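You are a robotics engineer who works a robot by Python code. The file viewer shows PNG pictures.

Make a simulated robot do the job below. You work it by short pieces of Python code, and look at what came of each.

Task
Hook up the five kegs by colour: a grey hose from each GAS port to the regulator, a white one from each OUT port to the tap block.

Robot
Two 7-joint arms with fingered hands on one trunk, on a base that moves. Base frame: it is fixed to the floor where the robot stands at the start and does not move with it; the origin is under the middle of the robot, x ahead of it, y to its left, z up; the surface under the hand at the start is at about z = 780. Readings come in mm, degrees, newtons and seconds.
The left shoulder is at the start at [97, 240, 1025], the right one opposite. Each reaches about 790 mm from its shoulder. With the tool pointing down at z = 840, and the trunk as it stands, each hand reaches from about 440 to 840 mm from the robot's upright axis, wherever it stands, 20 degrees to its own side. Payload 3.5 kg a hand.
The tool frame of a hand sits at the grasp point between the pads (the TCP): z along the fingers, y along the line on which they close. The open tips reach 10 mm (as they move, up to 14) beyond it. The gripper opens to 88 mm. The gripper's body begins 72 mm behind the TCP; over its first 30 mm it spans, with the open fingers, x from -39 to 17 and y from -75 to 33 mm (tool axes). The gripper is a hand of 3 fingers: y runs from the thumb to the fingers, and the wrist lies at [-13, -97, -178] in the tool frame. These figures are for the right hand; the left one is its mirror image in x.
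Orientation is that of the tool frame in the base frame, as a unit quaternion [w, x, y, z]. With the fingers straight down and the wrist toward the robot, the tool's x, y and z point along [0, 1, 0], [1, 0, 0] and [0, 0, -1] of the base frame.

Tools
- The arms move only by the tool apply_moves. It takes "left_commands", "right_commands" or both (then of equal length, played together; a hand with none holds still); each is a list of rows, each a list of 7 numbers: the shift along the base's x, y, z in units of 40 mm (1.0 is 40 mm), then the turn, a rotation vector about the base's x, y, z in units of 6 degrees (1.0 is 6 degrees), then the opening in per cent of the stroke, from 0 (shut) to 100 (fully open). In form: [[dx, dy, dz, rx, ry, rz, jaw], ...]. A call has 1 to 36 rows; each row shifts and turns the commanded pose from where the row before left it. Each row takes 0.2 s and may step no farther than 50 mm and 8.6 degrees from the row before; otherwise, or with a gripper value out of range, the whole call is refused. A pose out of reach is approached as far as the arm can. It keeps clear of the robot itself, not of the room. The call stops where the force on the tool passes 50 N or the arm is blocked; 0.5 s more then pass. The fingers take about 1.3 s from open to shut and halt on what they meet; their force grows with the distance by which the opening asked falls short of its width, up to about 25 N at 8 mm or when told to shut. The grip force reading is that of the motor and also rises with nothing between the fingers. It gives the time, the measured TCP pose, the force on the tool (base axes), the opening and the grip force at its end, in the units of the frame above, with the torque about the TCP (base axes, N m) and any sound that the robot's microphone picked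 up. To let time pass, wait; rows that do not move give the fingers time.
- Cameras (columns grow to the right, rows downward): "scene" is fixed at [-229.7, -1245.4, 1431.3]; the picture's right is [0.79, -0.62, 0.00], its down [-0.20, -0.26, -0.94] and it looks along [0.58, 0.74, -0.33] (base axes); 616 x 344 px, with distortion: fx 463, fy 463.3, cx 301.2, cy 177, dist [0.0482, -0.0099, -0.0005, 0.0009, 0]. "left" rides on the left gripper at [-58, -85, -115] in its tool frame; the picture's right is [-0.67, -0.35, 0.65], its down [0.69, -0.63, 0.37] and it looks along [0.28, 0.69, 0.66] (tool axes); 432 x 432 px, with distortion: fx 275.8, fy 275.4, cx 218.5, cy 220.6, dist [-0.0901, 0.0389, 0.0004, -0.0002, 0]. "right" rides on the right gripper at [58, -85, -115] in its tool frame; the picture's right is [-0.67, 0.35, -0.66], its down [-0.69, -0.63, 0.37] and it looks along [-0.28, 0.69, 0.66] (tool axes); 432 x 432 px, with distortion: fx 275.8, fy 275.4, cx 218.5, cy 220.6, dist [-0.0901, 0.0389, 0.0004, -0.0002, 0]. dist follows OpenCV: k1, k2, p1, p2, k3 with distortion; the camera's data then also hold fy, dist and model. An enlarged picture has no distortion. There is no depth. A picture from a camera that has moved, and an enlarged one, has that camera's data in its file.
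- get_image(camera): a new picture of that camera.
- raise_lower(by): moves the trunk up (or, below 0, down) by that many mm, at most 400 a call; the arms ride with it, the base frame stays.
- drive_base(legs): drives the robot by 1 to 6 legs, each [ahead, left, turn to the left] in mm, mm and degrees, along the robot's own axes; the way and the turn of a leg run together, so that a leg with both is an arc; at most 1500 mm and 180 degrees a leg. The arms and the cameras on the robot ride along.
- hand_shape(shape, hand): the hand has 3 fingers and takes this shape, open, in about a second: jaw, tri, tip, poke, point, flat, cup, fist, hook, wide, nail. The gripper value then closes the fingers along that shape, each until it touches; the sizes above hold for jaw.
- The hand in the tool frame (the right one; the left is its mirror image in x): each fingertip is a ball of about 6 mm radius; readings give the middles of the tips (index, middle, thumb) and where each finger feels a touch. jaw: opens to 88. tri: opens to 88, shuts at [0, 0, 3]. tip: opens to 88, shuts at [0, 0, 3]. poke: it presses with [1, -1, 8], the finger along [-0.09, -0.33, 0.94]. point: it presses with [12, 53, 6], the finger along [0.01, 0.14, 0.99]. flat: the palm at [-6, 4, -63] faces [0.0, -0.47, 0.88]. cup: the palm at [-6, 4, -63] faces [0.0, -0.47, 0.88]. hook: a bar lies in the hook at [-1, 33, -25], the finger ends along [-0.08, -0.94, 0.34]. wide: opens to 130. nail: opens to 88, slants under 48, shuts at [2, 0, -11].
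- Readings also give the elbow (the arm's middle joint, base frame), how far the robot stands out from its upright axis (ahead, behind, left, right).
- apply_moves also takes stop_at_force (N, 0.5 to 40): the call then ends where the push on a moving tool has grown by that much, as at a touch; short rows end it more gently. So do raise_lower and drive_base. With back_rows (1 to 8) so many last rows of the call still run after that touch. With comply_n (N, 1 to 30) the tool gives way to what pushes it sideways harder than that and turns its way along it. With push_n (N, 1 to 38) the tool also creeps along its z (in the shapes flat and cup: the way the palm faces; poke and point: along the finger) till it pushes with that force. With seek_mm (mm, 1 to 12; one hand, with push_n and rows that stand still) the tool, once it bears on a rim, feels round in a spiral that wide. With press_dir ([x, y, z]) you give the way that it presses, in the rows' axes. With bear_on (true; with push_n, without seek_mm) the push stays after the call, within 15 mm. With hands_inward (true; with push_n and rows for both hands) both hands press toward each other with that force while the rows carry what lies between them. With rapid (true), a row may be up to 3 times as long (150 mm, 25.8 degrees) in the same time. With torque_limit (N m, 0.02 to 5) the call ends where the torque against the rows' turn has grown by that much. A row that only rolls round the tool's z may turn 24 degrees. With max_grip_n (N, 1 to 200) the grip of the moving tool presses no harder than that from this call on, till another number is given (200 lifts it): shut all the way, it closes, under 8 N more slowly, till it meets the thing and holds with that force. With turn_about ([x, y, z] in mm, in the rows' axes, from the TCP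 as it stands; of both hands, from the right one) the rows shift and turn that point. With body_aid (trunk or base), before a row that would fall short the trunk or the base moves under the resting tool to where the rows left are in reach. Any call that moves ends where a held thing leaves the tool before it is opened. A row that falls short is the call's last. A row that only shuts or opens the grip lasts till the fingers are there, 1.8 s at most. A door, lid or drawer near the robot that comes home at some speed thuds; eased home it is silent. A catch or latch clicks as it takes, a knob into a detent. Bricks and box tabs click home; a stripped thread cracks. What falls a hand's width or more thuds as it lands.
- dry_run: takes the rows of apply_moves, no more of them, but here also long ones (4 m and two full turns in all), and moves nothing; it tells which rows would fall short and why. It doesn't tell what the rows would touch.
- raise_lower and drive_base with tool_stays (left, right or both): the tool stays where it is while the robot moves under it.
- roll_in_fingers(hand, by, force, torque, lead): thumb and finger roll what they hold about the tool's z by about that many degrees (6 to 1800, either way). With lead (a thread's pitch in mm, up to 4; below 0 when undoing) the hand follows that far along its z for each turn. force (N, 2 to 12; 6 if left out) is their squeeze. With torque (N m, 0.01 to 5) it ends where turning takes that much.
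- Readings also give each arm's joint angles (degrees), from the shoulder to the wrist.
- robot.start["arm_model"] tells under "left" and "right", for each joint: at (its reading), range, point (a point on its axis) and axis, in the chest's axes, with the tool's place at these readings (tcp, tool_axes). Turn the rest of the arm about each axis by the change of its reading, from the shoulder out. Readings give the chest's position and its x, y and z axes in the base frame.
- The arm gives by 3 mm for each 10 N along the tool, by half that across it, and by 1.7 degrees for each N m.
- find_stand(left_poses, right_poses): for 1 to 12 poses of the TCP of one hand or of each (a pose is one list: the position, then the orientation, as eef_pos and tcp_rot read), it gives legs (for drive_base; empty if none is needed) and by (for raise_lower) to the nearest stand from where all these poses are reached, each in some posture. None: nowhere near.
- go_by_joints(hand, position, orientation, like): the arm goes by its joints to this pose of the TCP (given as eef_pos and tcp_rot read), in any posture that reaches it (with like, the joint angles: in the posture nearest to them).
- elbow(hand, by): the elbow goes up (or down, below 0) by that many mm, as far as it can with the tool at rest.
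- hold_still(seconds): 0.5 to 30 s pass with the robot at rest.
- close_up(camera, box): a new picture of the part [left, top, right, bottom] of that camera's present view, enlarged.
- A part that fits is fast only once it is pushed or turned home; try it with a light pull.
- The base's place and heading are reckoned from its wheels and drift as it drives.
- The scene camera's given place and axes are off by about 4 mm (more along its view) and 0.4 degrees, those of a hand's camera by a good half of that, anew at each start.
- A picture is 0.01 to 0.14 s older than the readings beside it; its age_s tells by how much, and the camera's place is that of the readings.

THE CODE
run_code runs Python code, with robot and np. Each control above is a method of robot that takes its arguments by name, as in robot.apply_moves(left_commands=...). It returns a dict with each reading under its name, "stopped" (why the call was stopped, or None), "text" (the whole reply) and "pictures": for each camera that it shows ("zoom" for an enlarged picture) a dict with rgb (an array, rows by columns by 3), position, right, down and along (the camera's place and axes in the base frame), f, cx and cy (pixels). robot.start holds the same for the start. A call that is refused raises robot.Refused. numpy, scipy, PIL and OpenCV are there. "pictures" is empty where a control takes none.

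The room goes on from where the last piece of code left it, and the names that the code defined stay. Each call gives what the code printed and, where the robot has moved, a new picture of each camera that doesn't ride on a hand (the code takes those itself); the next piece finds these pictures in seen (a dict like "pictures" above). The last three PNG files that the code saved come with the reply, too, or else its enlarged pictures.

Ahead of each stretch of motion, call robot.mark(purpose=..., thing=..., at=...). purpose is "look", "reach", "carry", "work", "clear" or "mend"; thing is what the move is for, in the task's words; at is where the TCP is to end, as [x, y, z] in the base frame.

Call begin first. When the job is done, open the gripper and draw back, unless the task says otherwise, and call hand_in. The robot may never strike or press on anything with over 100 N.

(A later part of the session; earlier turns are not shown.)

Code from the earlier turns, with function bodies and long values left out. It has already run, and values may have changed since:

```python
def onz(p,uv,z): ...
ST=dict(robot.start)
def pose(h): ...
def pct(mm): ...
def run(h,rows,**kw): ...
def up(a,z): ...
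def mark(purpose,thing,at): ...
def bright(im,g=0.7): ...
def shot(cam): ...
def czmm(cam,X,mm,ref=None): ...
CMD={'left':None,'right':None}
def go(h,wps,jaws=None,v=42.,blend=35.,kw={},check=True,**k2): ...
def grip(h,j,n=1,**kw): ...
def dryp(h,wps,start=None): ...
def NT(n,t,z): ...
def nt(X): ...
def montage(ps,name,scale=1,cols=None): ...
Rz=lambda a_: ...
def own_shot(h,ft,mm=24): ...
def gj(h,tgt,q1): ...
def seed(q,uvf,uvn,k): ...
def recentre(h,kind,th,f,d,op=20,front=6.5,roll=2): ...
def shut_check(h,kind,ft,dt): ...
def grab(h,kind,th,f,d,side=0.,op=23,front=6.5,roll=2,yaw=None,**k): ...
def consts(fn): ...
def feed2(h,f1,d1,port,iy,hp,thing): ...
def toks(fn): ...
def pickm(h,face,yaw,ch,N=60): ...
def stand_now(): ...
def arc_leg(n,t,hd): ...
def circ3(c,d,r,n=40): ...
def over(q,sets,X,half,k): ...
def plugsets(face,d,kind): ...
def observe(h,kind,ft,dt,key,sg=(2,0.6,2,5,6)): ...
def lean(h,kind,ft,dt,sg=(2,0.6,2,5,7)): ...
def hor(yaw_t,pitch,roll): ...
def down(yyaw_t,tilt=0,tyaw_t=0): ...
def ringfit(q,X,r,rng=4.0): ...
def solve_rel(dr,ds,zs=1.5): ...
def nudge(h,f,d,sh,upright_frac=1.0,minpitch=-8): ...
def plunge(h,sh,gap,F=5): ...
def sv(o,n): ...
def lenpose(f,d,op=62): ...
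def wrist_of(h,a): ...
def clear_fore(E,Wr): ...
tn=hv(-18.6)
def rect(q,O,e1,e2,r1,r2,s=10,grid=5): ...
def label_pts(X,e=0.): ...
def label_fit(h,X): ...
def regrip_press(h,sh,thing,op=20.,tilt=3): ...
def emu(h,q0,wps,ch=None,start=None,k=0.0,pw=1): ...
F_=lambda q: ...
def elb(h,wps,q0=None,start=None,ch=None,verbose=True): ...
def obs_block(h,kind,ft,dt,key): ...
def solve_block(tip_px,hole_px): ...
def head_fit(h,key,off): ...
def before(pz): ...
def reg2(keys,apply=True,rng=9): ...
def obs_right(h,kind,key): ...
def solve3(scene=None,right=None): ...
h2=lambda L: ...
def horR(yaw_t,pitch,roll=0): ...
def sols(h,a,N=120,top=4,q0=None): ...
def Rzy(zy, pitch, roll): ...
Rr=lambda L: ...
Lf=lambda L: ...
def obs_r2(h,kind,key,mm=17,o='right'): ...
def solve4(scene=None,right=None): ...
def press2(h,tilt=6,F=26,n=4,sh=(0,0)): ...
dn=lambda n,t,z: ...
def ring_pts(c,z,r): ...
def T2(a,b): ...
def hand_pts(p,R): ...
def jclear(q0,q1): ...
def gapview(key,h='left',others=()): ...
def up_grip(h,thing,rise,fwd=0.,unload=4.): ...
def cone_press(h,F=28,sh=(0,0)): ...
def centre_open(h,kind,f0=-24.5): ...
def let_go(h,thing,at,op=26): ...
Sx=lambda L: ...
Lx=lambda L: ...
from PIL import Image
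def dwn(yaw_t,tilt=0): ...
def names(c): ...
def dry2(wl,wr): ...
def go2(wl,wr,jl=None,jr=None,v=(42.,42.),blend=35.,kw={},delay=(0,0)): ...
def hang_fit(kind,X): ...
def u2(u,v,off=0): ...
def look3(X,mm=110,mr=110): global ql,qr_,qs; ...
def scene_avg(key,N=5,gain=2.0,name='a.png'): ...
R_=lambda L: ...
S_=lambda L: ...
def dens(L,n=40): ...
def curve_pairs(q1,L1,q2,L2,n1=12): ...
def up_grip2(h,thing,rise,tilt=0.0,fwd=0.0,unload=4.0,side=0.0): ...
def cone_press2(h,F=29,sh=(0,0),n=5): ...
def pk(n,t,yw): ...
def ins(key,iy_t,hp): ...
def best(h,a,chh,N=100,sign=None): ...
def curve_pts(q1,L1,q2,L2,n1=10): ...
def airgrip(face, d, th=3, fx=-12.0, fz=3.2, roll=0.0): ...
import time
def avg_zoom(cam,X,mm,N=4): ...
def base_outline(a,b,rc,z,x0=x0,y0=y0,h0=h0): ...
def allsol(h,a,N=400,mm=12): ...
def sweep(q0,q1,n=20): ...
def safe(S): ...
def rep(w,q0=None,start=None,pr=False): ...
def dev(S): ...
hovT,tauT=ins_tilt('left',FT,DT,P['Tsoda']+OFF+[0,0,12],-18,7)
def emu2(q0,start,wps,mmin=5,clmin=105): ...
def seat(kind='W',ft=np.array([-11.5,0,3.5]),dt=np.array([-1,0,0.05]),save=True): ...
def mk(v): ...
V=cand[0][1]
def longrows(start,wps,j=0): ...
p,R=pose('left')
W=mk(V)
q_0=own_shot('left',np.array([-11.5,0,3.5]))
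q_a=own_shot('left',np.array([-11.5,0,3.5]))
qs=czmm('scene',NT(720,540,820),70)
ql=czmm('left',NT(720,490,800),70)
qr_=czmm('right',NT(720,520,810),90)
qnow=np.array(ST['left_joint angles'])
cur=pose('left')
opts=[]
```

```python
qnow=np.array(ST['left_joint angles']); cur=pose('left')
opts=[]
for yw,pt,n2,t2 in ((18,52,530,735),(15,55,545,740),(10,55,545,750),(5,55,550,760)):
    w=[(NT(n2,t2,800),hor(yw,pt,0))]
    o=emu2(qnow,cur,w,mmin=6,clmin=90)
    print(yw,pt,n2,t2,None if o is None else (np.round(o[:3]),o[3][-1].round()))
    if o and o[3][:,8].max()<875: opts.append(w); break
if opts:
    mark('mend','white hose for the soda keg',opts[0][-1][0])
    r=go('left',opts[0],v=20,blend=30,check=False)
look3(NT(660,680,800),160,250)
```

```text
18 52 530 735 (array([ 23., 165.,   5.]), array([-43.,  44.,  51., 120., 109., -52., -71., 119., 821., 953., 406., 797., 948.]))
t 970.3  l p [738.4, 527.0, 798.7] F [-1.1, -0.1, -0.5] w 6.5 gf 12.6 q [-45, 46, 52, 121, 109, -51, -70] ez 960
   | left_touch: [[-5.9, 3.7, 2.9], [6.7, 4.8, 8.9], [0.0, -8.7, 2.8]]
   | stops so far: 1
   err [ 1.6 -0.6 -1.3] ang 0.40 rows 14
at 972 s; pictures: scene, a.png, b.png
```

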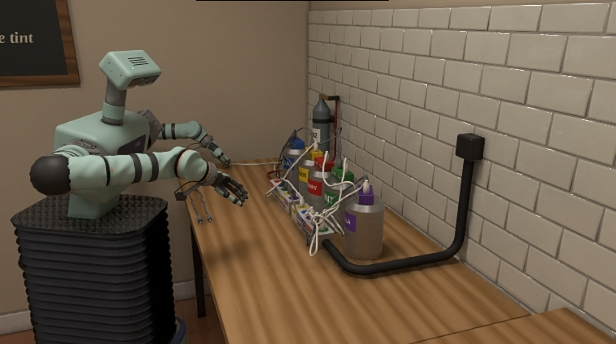

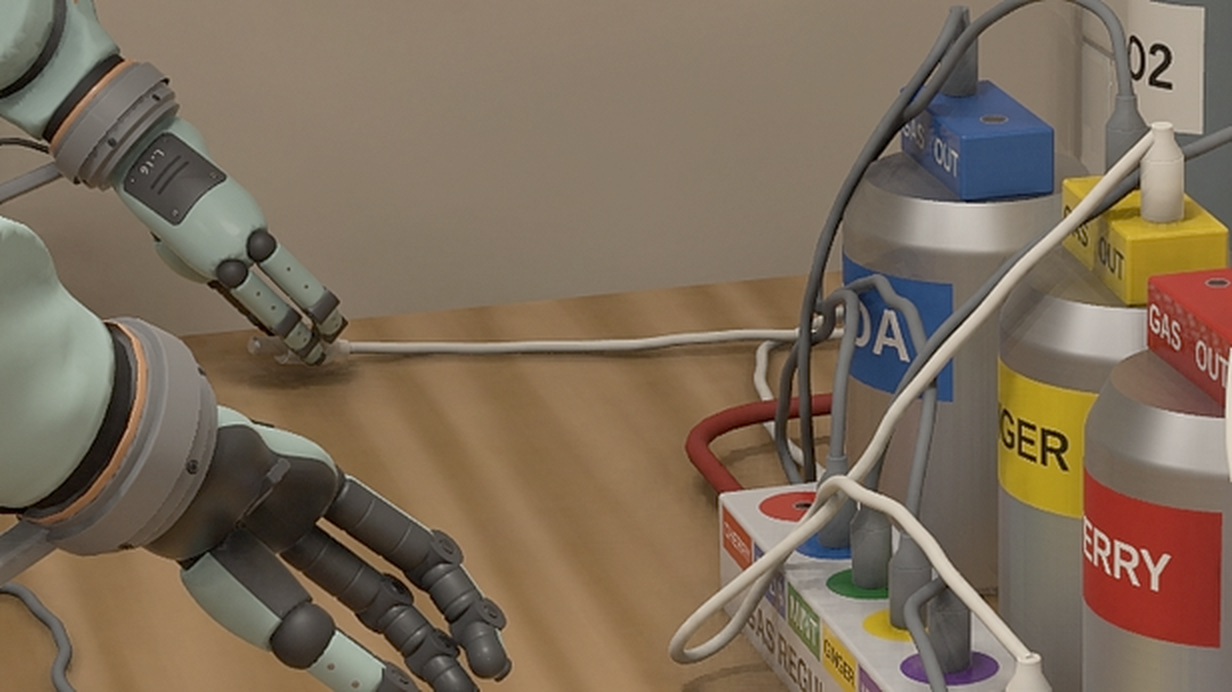

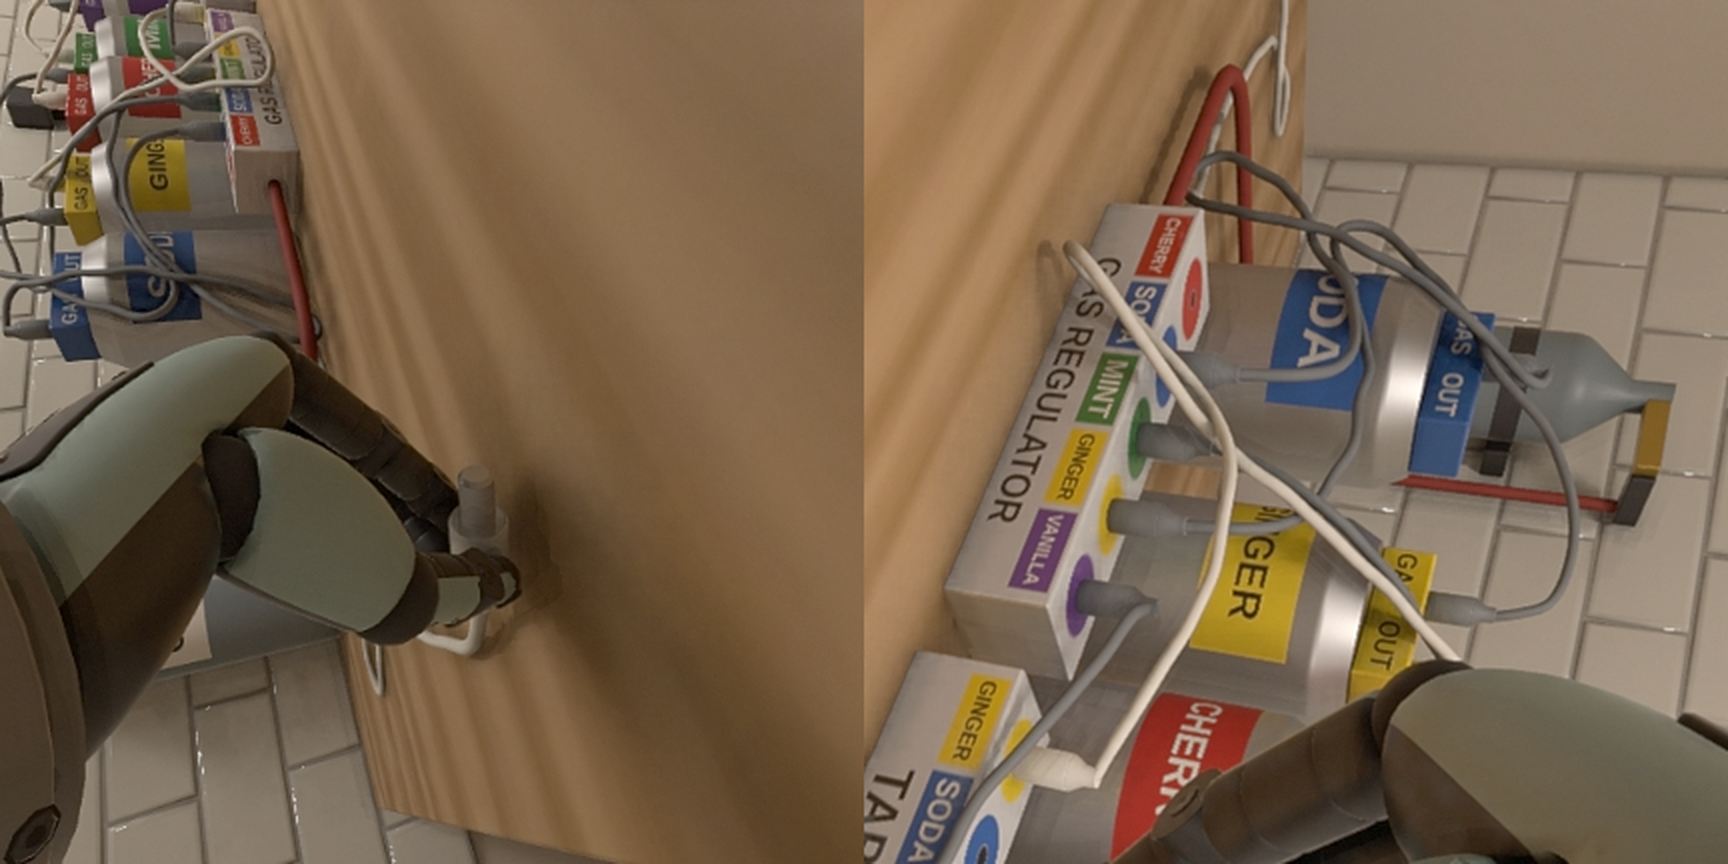

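```python
p,R=pose('left')
mark('mend','white hose for the soda keg',NT(720,650,860))
r=run('left',[[0,0,-0.13,0,0,0,0],[0,0,0,0,0,0,pct(18)],[0,0,0,0,0,0,pct(24)]]); CMD['left']=None
qnow=np.array(ST['left_joint angles']); cur=pose('left')
for yw,pt in ((60,80),(75,85),(90,85)):
    w=[(cur[0]+[0,0,35],cur[1]),(NT(700,660,865),hor(yw,pt,0))]
    o=emu2(qnow,cur,w+[(NT(745,645,790),hor(yw,pt,0)),(NT(735,830,790),hor(yw,pt,0))],mmin=5,clmin=90)
    print(yw,pt,None if o is None else (np.round(o[:3]),o[3][:,8].max().round(),o[3][-1].round()))
look3(NT(660,640,800),160,250)
```

```text
t 973.6  l p [737.1, 527.0, 794.8] F [0.9, 0.2, 0.0] w 21.9 gf 0.0 q [-45, 45, 51, 121, 109, -51, -71] ez 955
   | stops so far: 1
60 80 None
75 85 None
90 85 None
at 974 s; pictures: scene, a.png, b.png
```

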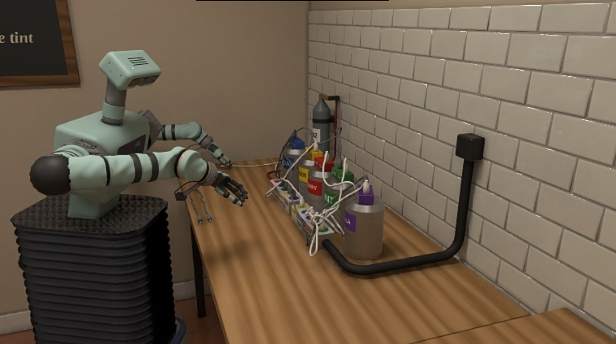

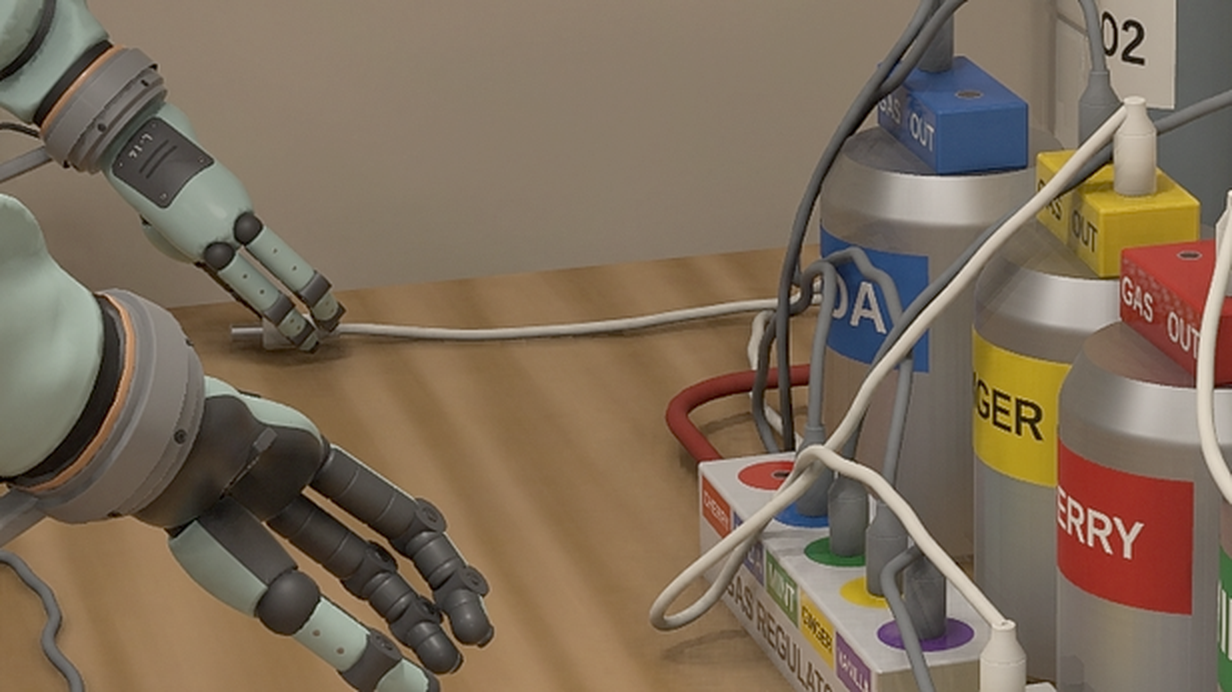

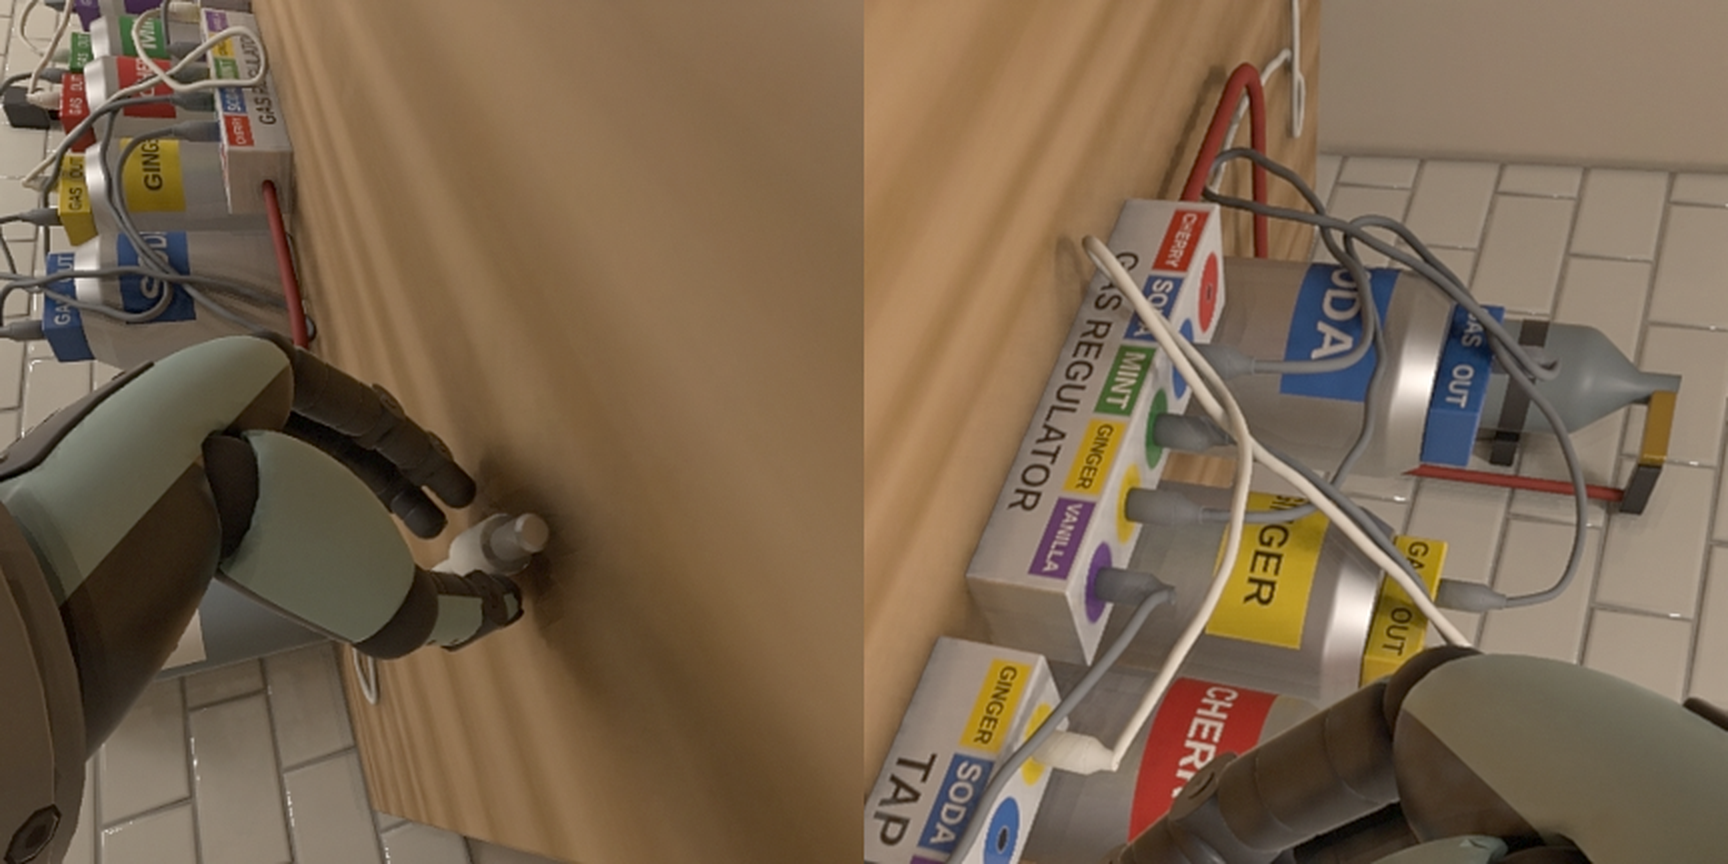

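```python
for yw,pt in ((20,60),(40,65),(60,70),(75,80),(90,85),(110,85)):
    w=[(cur[0]+[0,0,35],cur[1]),(NT(680,680,865),hor(yw,pt,0))]
    o=emu2(qnow,cur,w+[(NT(745,645,791),hor(yw,pt,0)),(NT(730,835,791),hor(yw,pt,0))],mmin=-5,clmin=0)
    print(yw,pt,None if o is None else (np.round(o[:3]),o[3][:,8].max().round(),o[3][-11].round(),o[3][-1].round()))
```

```text
20 60 (array([ 19., 172.,  10.]), np.float64(842.0), array([  -7.,   89.,    9.,   87.,  118.,  -38.,  -59.,  358.,  799., 1031.,  626.,  717.,  966.]), array([  1.,  78.,  18.,  48., 140., -71., -90., 358., 793., 981., 624., 900., 952.]))
40 65 None
60 70 (array([  5., 182.,  12.]), np.float64(844.0), array([ -39.,  118.,   17.,   92.,   74.,  -20.,   37.,  404.,  737., 1145.,  624.,  658.,  978.]), array([ -61.,  132.,  -11.,   62.,   61.,   37.,   45.,  439.,  697., 1130.,  622.,  841.,  963.]))
75 80 None
90 85 None
110 85 (array([  6., 182.,  19.]), np.float64(841.0), array([ -40.,  133.,   10.,   89.,   86.,  -36.,   97.,  434.,  674., 1174.,  642.,  616.,  984.]), array([ -60.,  119.,   20.,   66.,  116.,  -22.,   42.,  407.,  740., 1127.,  640.,  799.,  969.]))
at 974 s; pictures: none, as the robot has not moved
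```

```python
q=shot('scene'); 
def on_n(q,uv,n):
    a=np.array(q['position']); b=onz(q,uv,900.); d=b-a
    return nt(a+d*(n-a@tn)/(d@tn))
print('wall corner',on_n(q,(309,60),990))
w=[(cur[0]+[0,0,35],cur[1]),(NT(725,665,860),hor(20,70,0))]
o=emu2(qnow,cur,w+[(NT(745,645,791),hor(20,70,0)),(NT(730,812,791),hor(20,70,0)),(NT(620,805,791),hor(15,68,0))],mmin=-5,clmin=0)
print(np.round(o[:3]),o[3][::4].round())
if o[0]>8 and dryp('left',w):
    r=go('left',w,jaws=[pct(22),pct(22)],v=40,blend=20)
look3(NT(720,620,800),160,250)
```

```text
wall corner [ 990.    928.97 1225.53]
[  8. 181.  15.] [[ -45.   46.   52.  120.  110.  -51.  -70.  121.  826.  967.  407.  796.  961.]
 [ -43.   63.   52.  113.  113.  -52.  -58.  198.  842. 1003.  478.  778.  996.]
 [ -32.   81.   42.   96.  123.  -54.  -53.  296.  828. 1037.  574.  756. 1017.]
 [  -2.   96.    4.   79.  139.  -51.  -61.  376.  787. 1063.  653.  733. 1009.]
 [   8.   89.   -5.   70.  139.  -54.  -68.  382.  783. 1024.  662.  761.  963.]
 [   6.   86.    1.   54.  148.  -68.  -78.  377.  786. 1010.  655.  845.  963.]
 [ -16.   86.   16.   59.  156.  -68.  -87.  337.  810. 1025.  607.  886.  962.]]
at 974 s; pictures: a.png, b.png
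```

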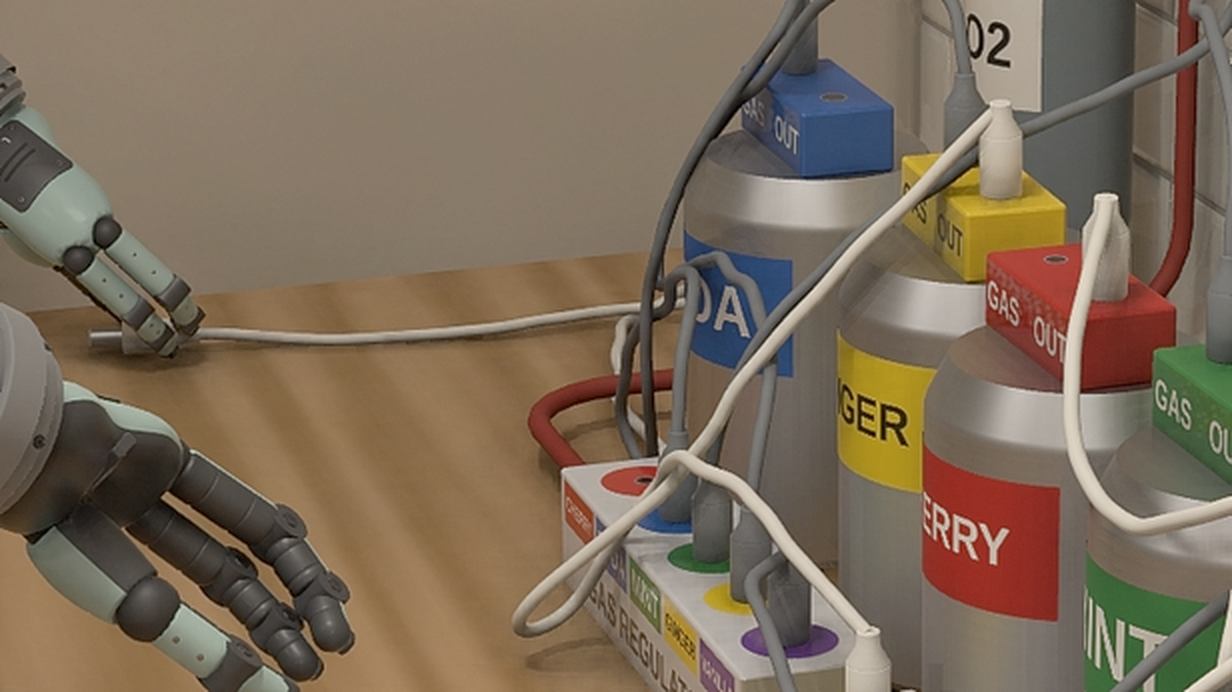

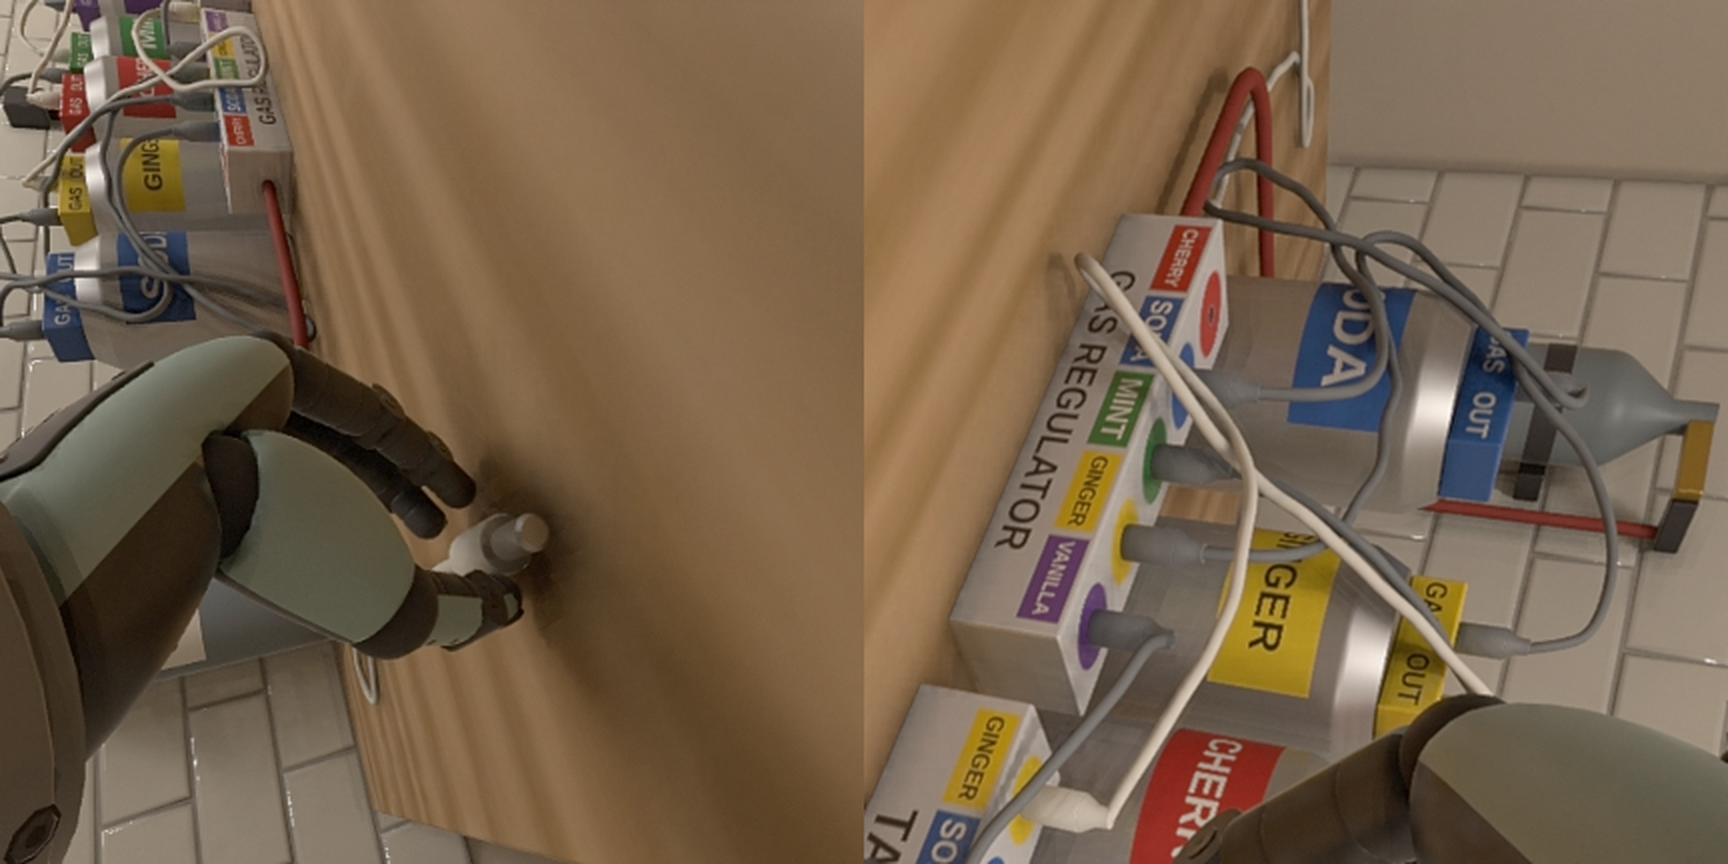

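```python
print([nt(onz(q,uv,0.)).round() for uv in ((180,299),(168.3,301),(195,297))])
print([nt(onz(q,uv,0.)).round() for uv in ((5,330),(25,327))])
Image.fromarray(bright(q['rgb'])).resize((1848,1032),Image.LANCZOS).save('a.png')
```

```text
[array([279., 974.,   0.]), array([219., 976.,   0.]), array([357., 965.,   0.])]
[array([-526., 1000.,    0.]), array([-442.,  993.,    0.])]
at 974 s; pictures: a.png
```

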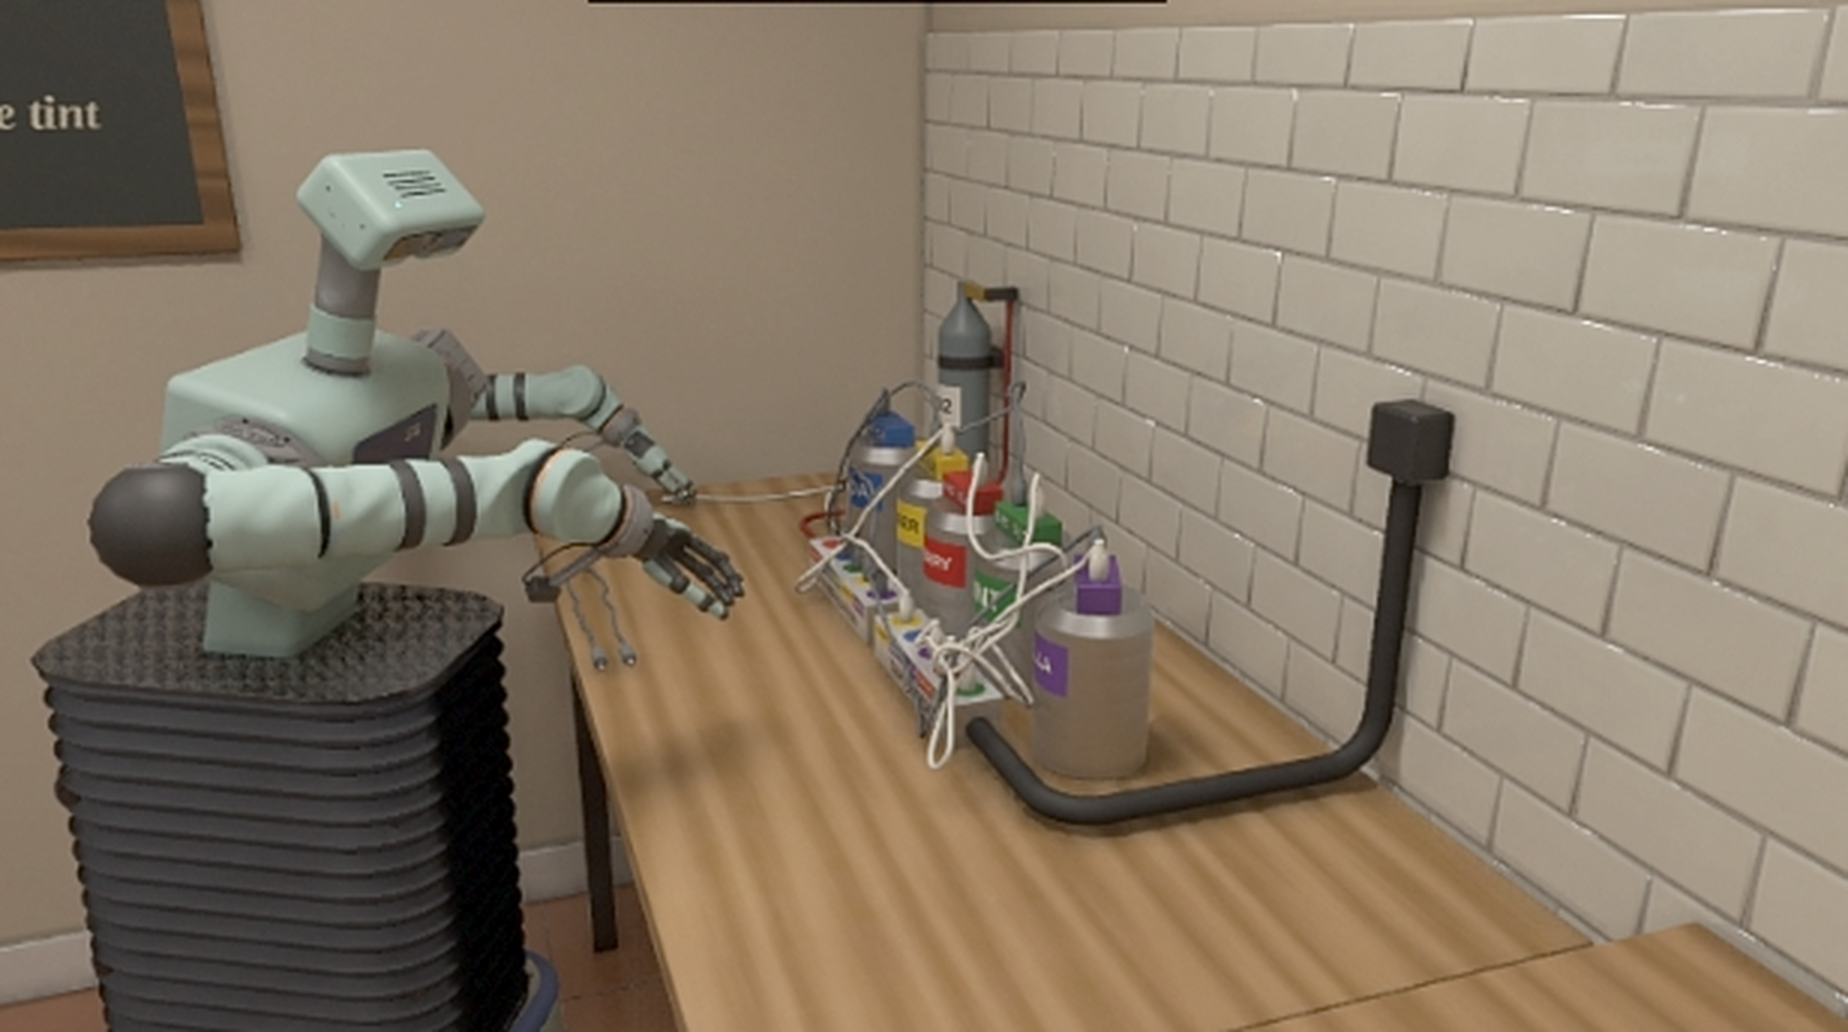

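```python
rng=np.random.default_rng(3); t0=time.time(); found=[]; N=0
pkA90=pk(692,615,-88)
def mk3(v):
    return [(cur[0]+[0,0,35],cur[1]),(NT(v[0],v[1],v[2]),hor(v[3],v[4],0)),(NT(735,660,860),hor(v[5],v[6],0)),(NT(745,645,791),hor(v[5],v[6],0)),(NT(730,812,791),hor(v[7],v[8],0)),
            (NT(715,750,850),hor(v[9],v[10],0)),up(pkA90,45),pkA90]
lo=np.array([600,620,840,10,50, 30,65, 30,65, 50,70.]); hi=np.array([700,740,900,70,80, 90,88, 90,88, 100,90.])
while time.time()-t0<70:
    N+=1; v=rng.uniform(lo,hi)
    o=emu2(qnow,cur,mk3(v),mmin=6,clmin=90)
    if o: found.append((o,v))
print(N,len(found))
found.sort(key=lambda a:-min(a[0][0],18)+a[0][2]/2-min(np.abs(a[0][3][:,5]).min(),45)/3+max(a[0][3][:,11].max()-850,0)/3)
for o,v in found[:6]: print('m %.0f cl %.0f step %.0f'%o[:3],'q6 %.0f wrist t %.0f'%(np.abs(o[3][:,5]).min(),o[3][:,11].max()),v.round(),o[3][-1,:10].round())
```

```text
617 82
m 18 cl 182 step 12 q6 45 wrist t 796 [677. 678. 868.  67.  50.  74.  88.  76.  71.  92.  78.] [  -6.   83.   12.  104.   71.  -63.   70.  350.  801. 1004.]
m 19 cl 182 step 12 q6 45 wrist t 833 [661. 686. 854.  59.  50.  78.  78.  78.  86.  58.  81.] [  -7.   87.   11.  104.   71.  -59.   72.  354.  801. 1022.]
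m 19 cl 178 step 13 q6 44 wrist t 800 [677. 653. 843.  46.  51.  85.  65.  79.  76.  71.  77.] [ -10.   93.    8.  104.   70.  -52.   75.  361.  797. 1053.]
m 19 cl 181 step 13 q6 44 wrist t 796 [698. 657. 851.  63.  53.  54.  88.  82.  68.  54.  80.] [ -13.   99.    6.  103.   69.  -46.   78.  368.  790. 1078.]
m 19 cl 182 step 13 q6 44 wrist t 797 [688. 680. 845.  52.  51.  67.  79.  89.  81.  61.  71.] [ -10.   92.    9.  104.   70.  -53.   74.  360.  798. 1047.]
m 19 cl 182 step 14 q6 44 wrist t 851 [686. 651. 842.  60.  54.  89.  85.  48.  75.  75.  87.] [ -11.   94.    8.  104.   70.  -51.   75.  362.  796. 1057.]
at 974 s; pictures: none, as the robot has not moved
```

```python
w=[(cur[0]+[0,0,35],cur[1]),(NT(672,680,862),hor(62,54,0)),(NT(730,660,855),hor(78,85,0))]
o=emu2(qnow,cur,w+[(NT(745,645,791),hor(78,85,0)),(NT(730,812,791),hor(78,85,0)),(NT(715,750,850),hor(88,85,0)),up(pkA90,45),pkA90],mmin=6,clmin=90)
print(np.round(o[:3]),o[3][-1].round())
if dryp('left',w):
    r=go('left',w,jaws=[pct(22),pct(10),pct(2)],v=40,blend=25)
look3(NT(720,620,800),160,250)
```

```text
[ 18. 182.  14.] [ -19.  108.    5.  103.   66.  -37.   84.  380.  772. 1116.  588.  646.  964.]
v 42 11 every row is in reach
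left fingertips at the last pose, as now bent (base frame): [[916.0, 380.0, 851.0], [924.0, 393.0, 853.0], [887.0, 403.0, 852.0]]
t 976.9  l p [903.8, 392.6, 854.1] F [-0.8, 0.5, -0.5] w 2.2 gf 0.1 q [-2, 91, 16, 92, 91, -64, 40] ez 1042
   | stops so far: 1
   err [ 1.4 -0.1 -0.9] ang 0.27 rows 14
at 977 s; pictures: scene, a.png, b.png
```

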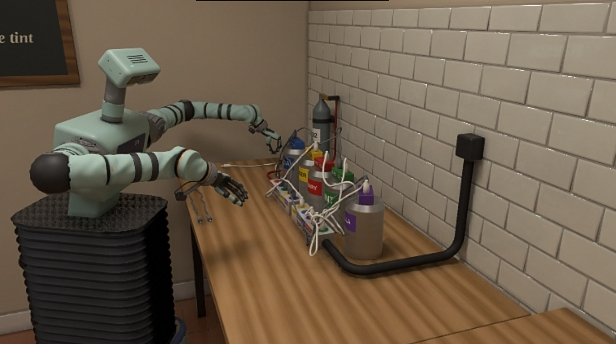

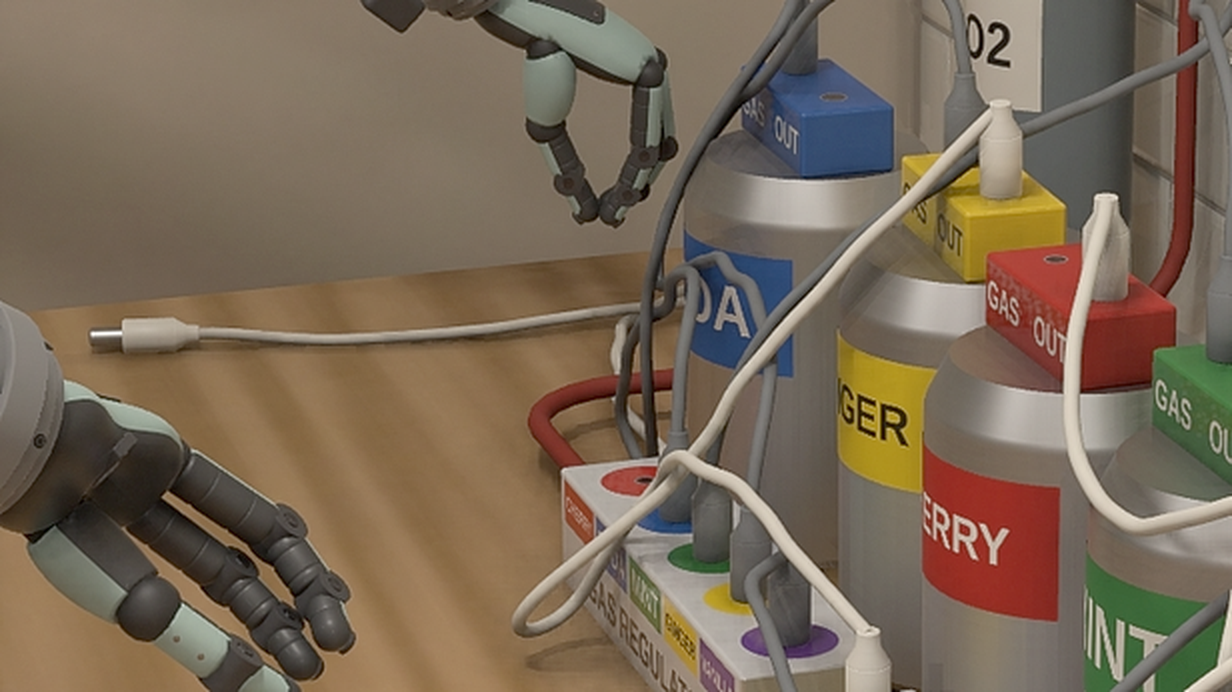

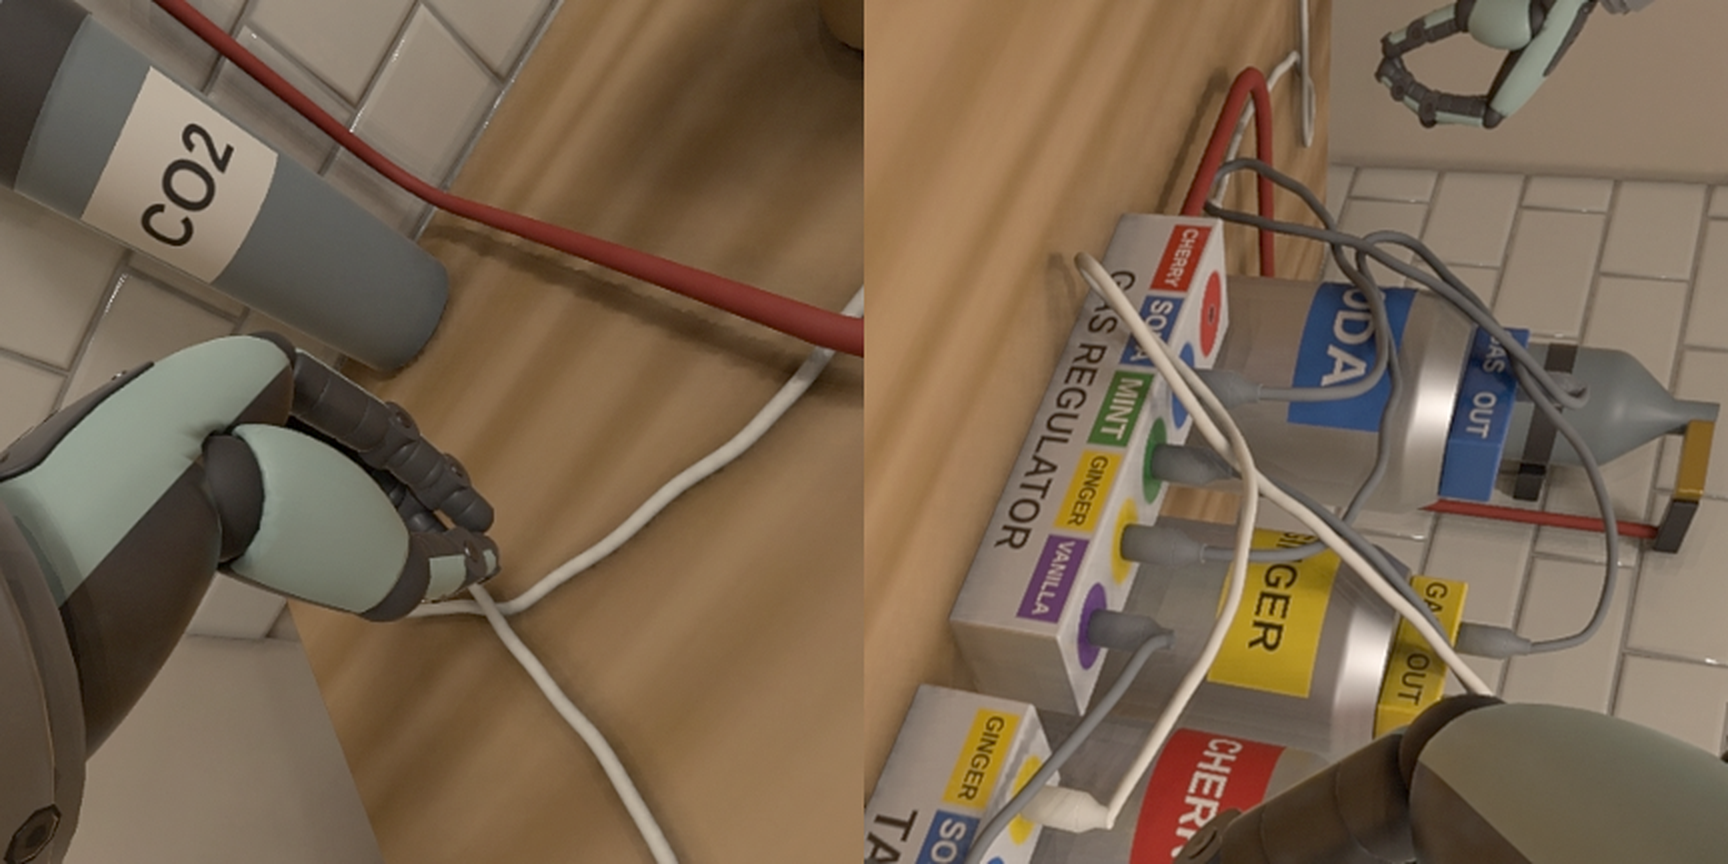

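```python
f=lambda L,z,q=ql:[nt(onz(q,(u/2,v/2),z))[:2].round().tolist() for u,v in L]
print('a-leg',f([(860,297),(820,355),(750,435),(670,492),(600,550),(550,582),(512,607),(460,608),(415,610)],783))
print('b-leg',f([(478,592),(492,610),(540,680),(600,750),(660,855)],786))
print('red',f([(860,335),(740,300),(600,255),(480,212)],805))
print('red shadow',f([(810,380),(700,325),(580,280),(450,235)],780))
print('scene red',f([(535,420),(560,390),(620,380),(668,377)],805,qs))
print('scene b',f([(122,338),(200,334),(400,338),(600,310),(680,303)],786,qs))
print('right loop',f([(1293-864,55),(1308-864,140),(1305-864,60),(1270-864,80)],784,qr_))
```

```text
a-leg [[715.0, 537.0], [714.0, 558.0], [717.0, 589.0], [728.0, 619.0], [736.0, 651.0], [745.0, 673.0], [752.0, 693.0], [773.0, 712.0], [794.0, 732.0]]
b-leg [[768.0, 699.0], [757.0, 699.0], [723.0, 701.0], [691.0, 699.0], [661.0, 705.0]]
red [[699.0, 556.0], [735.0, 557.0], [799.0, 557.0], [892.0, 555.0]]
red shadow [[714.0, 565.0], [759.0, 562.0], [827.0, 563.0], [949.0, 565.0]]
scene red [[649.0, 508.0], [671.0, 544.0], [700.0, 549.0], [722.0, 546.0]]
scene b [[510.0, 743.0], [546.0, 737.0], [635.0, 700.0], [737.0, 711.0], [777.0, 709.0]]
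right loop [[742.0, 677.0], [824.0, 720.0], [764.0, 709.0], [722.0, 621.0]]
at 977 s; pictures: none, as the robot has not moved
```

```python
p,R=pose('left')
mark('mend','white hose for the soda keg',NT(752,846,791))
r=go('left',[(NT(764,662,815),R),(NT(768,664,793),R)],v=22,blend=10,jaws=[pct(2)]*2)
d=(NT(757,803,0)-NT(768,664,0))/8
rows=[[0,0,-0.03,0,0,0,pct(2)]]+[[d[0]/40,d[1]/40,0,0,0,0,pct(2)]]*8
r=run('left',rows,push_n=1.5,press_dir=[0,0,-1],stop_at_force=6); CMD['left']=None
print(nt(pose('left')[0]))
look3(NT(720,660,800),160,250)
```

```text
t 978.6  l p [940.6, 384.8, 791.9] F [-0.8, -1.0, 0.1] w 1.1 gf 0.1 q [18, 83, -3, 80, 84, -60, 32] ez 995
   | stops so far: 1
   err [ 0.9  0.4 -1.1] ang 0.13 rows 6
t 984.9  l p [973.8, 520.0, 791.6] F [0.1, -1.1, 2.2] w 1.6 gf 0.0 q [6, 81, 11, 60, 102, -58, -1] ez 994
   | left_touch: [[-7.6, 8.3, 9.8], -, -]
   | stops so far: 1
[757.08 803.44 791.6 ]
at 985 s; pictures: scene, a.png, b.png
```

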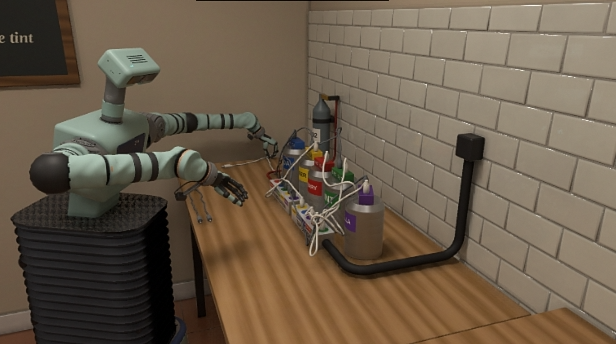

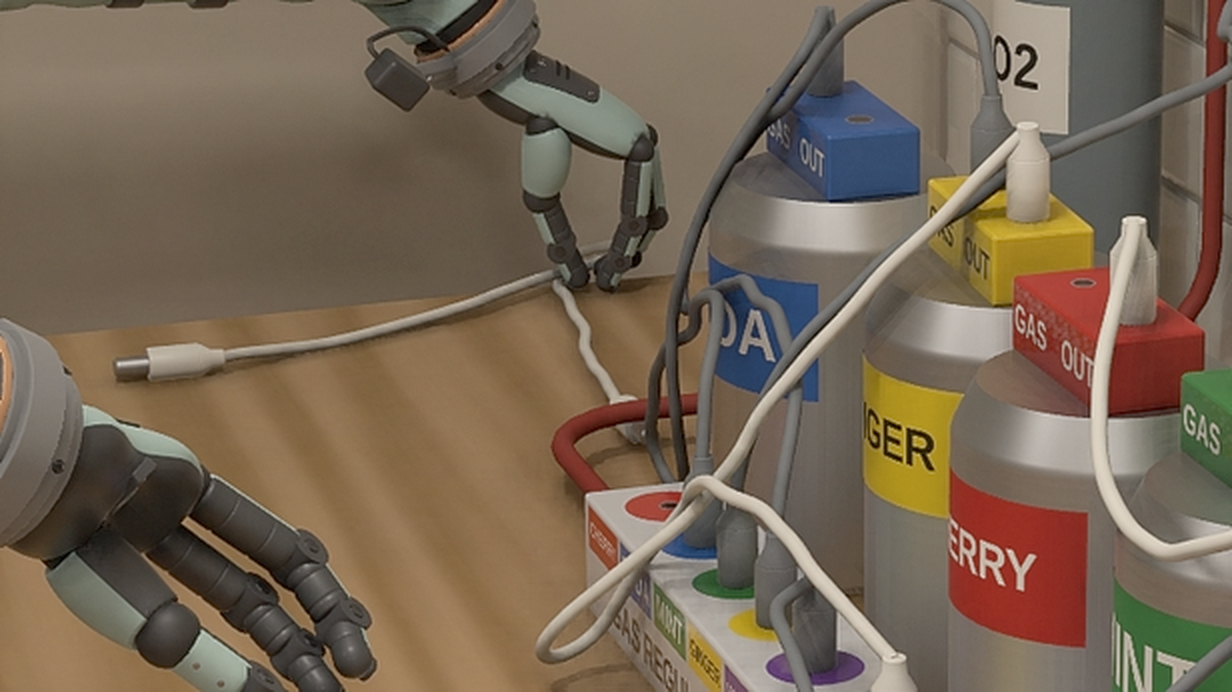

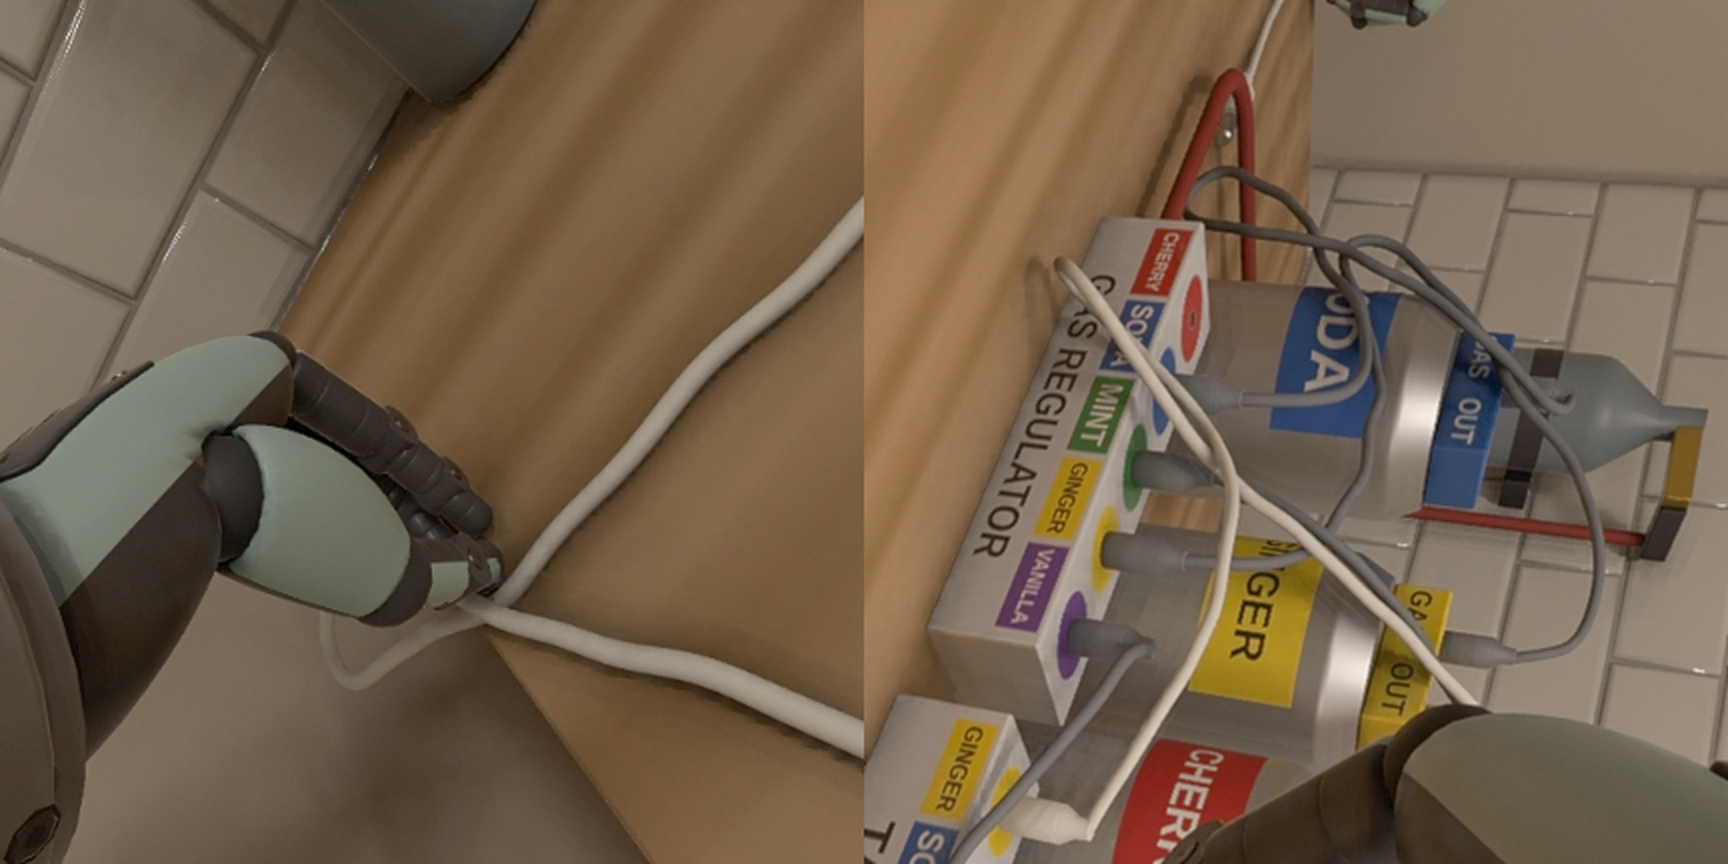

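```python
p,R=pose('left')
d=(NT(732,864,0)-NT(757,803,0))/4
r=run('left',[[d[0]/40,d[1]/40,0.01,0,0,0,pct(2)]]*4); CMD['left']=None
look3(NT(700,660,800),130,200)
```

```text
t 986.8  l p [968.0, 586.0, 792.8] F [-0.1, 0.3, 0.8] w 3.5 gf 0.0 q [0, 80, 20, 54, 109, -61, -13] ez 988
   | stops so far: 1
at 987 s; pictures: scene, a.png, b.png
```

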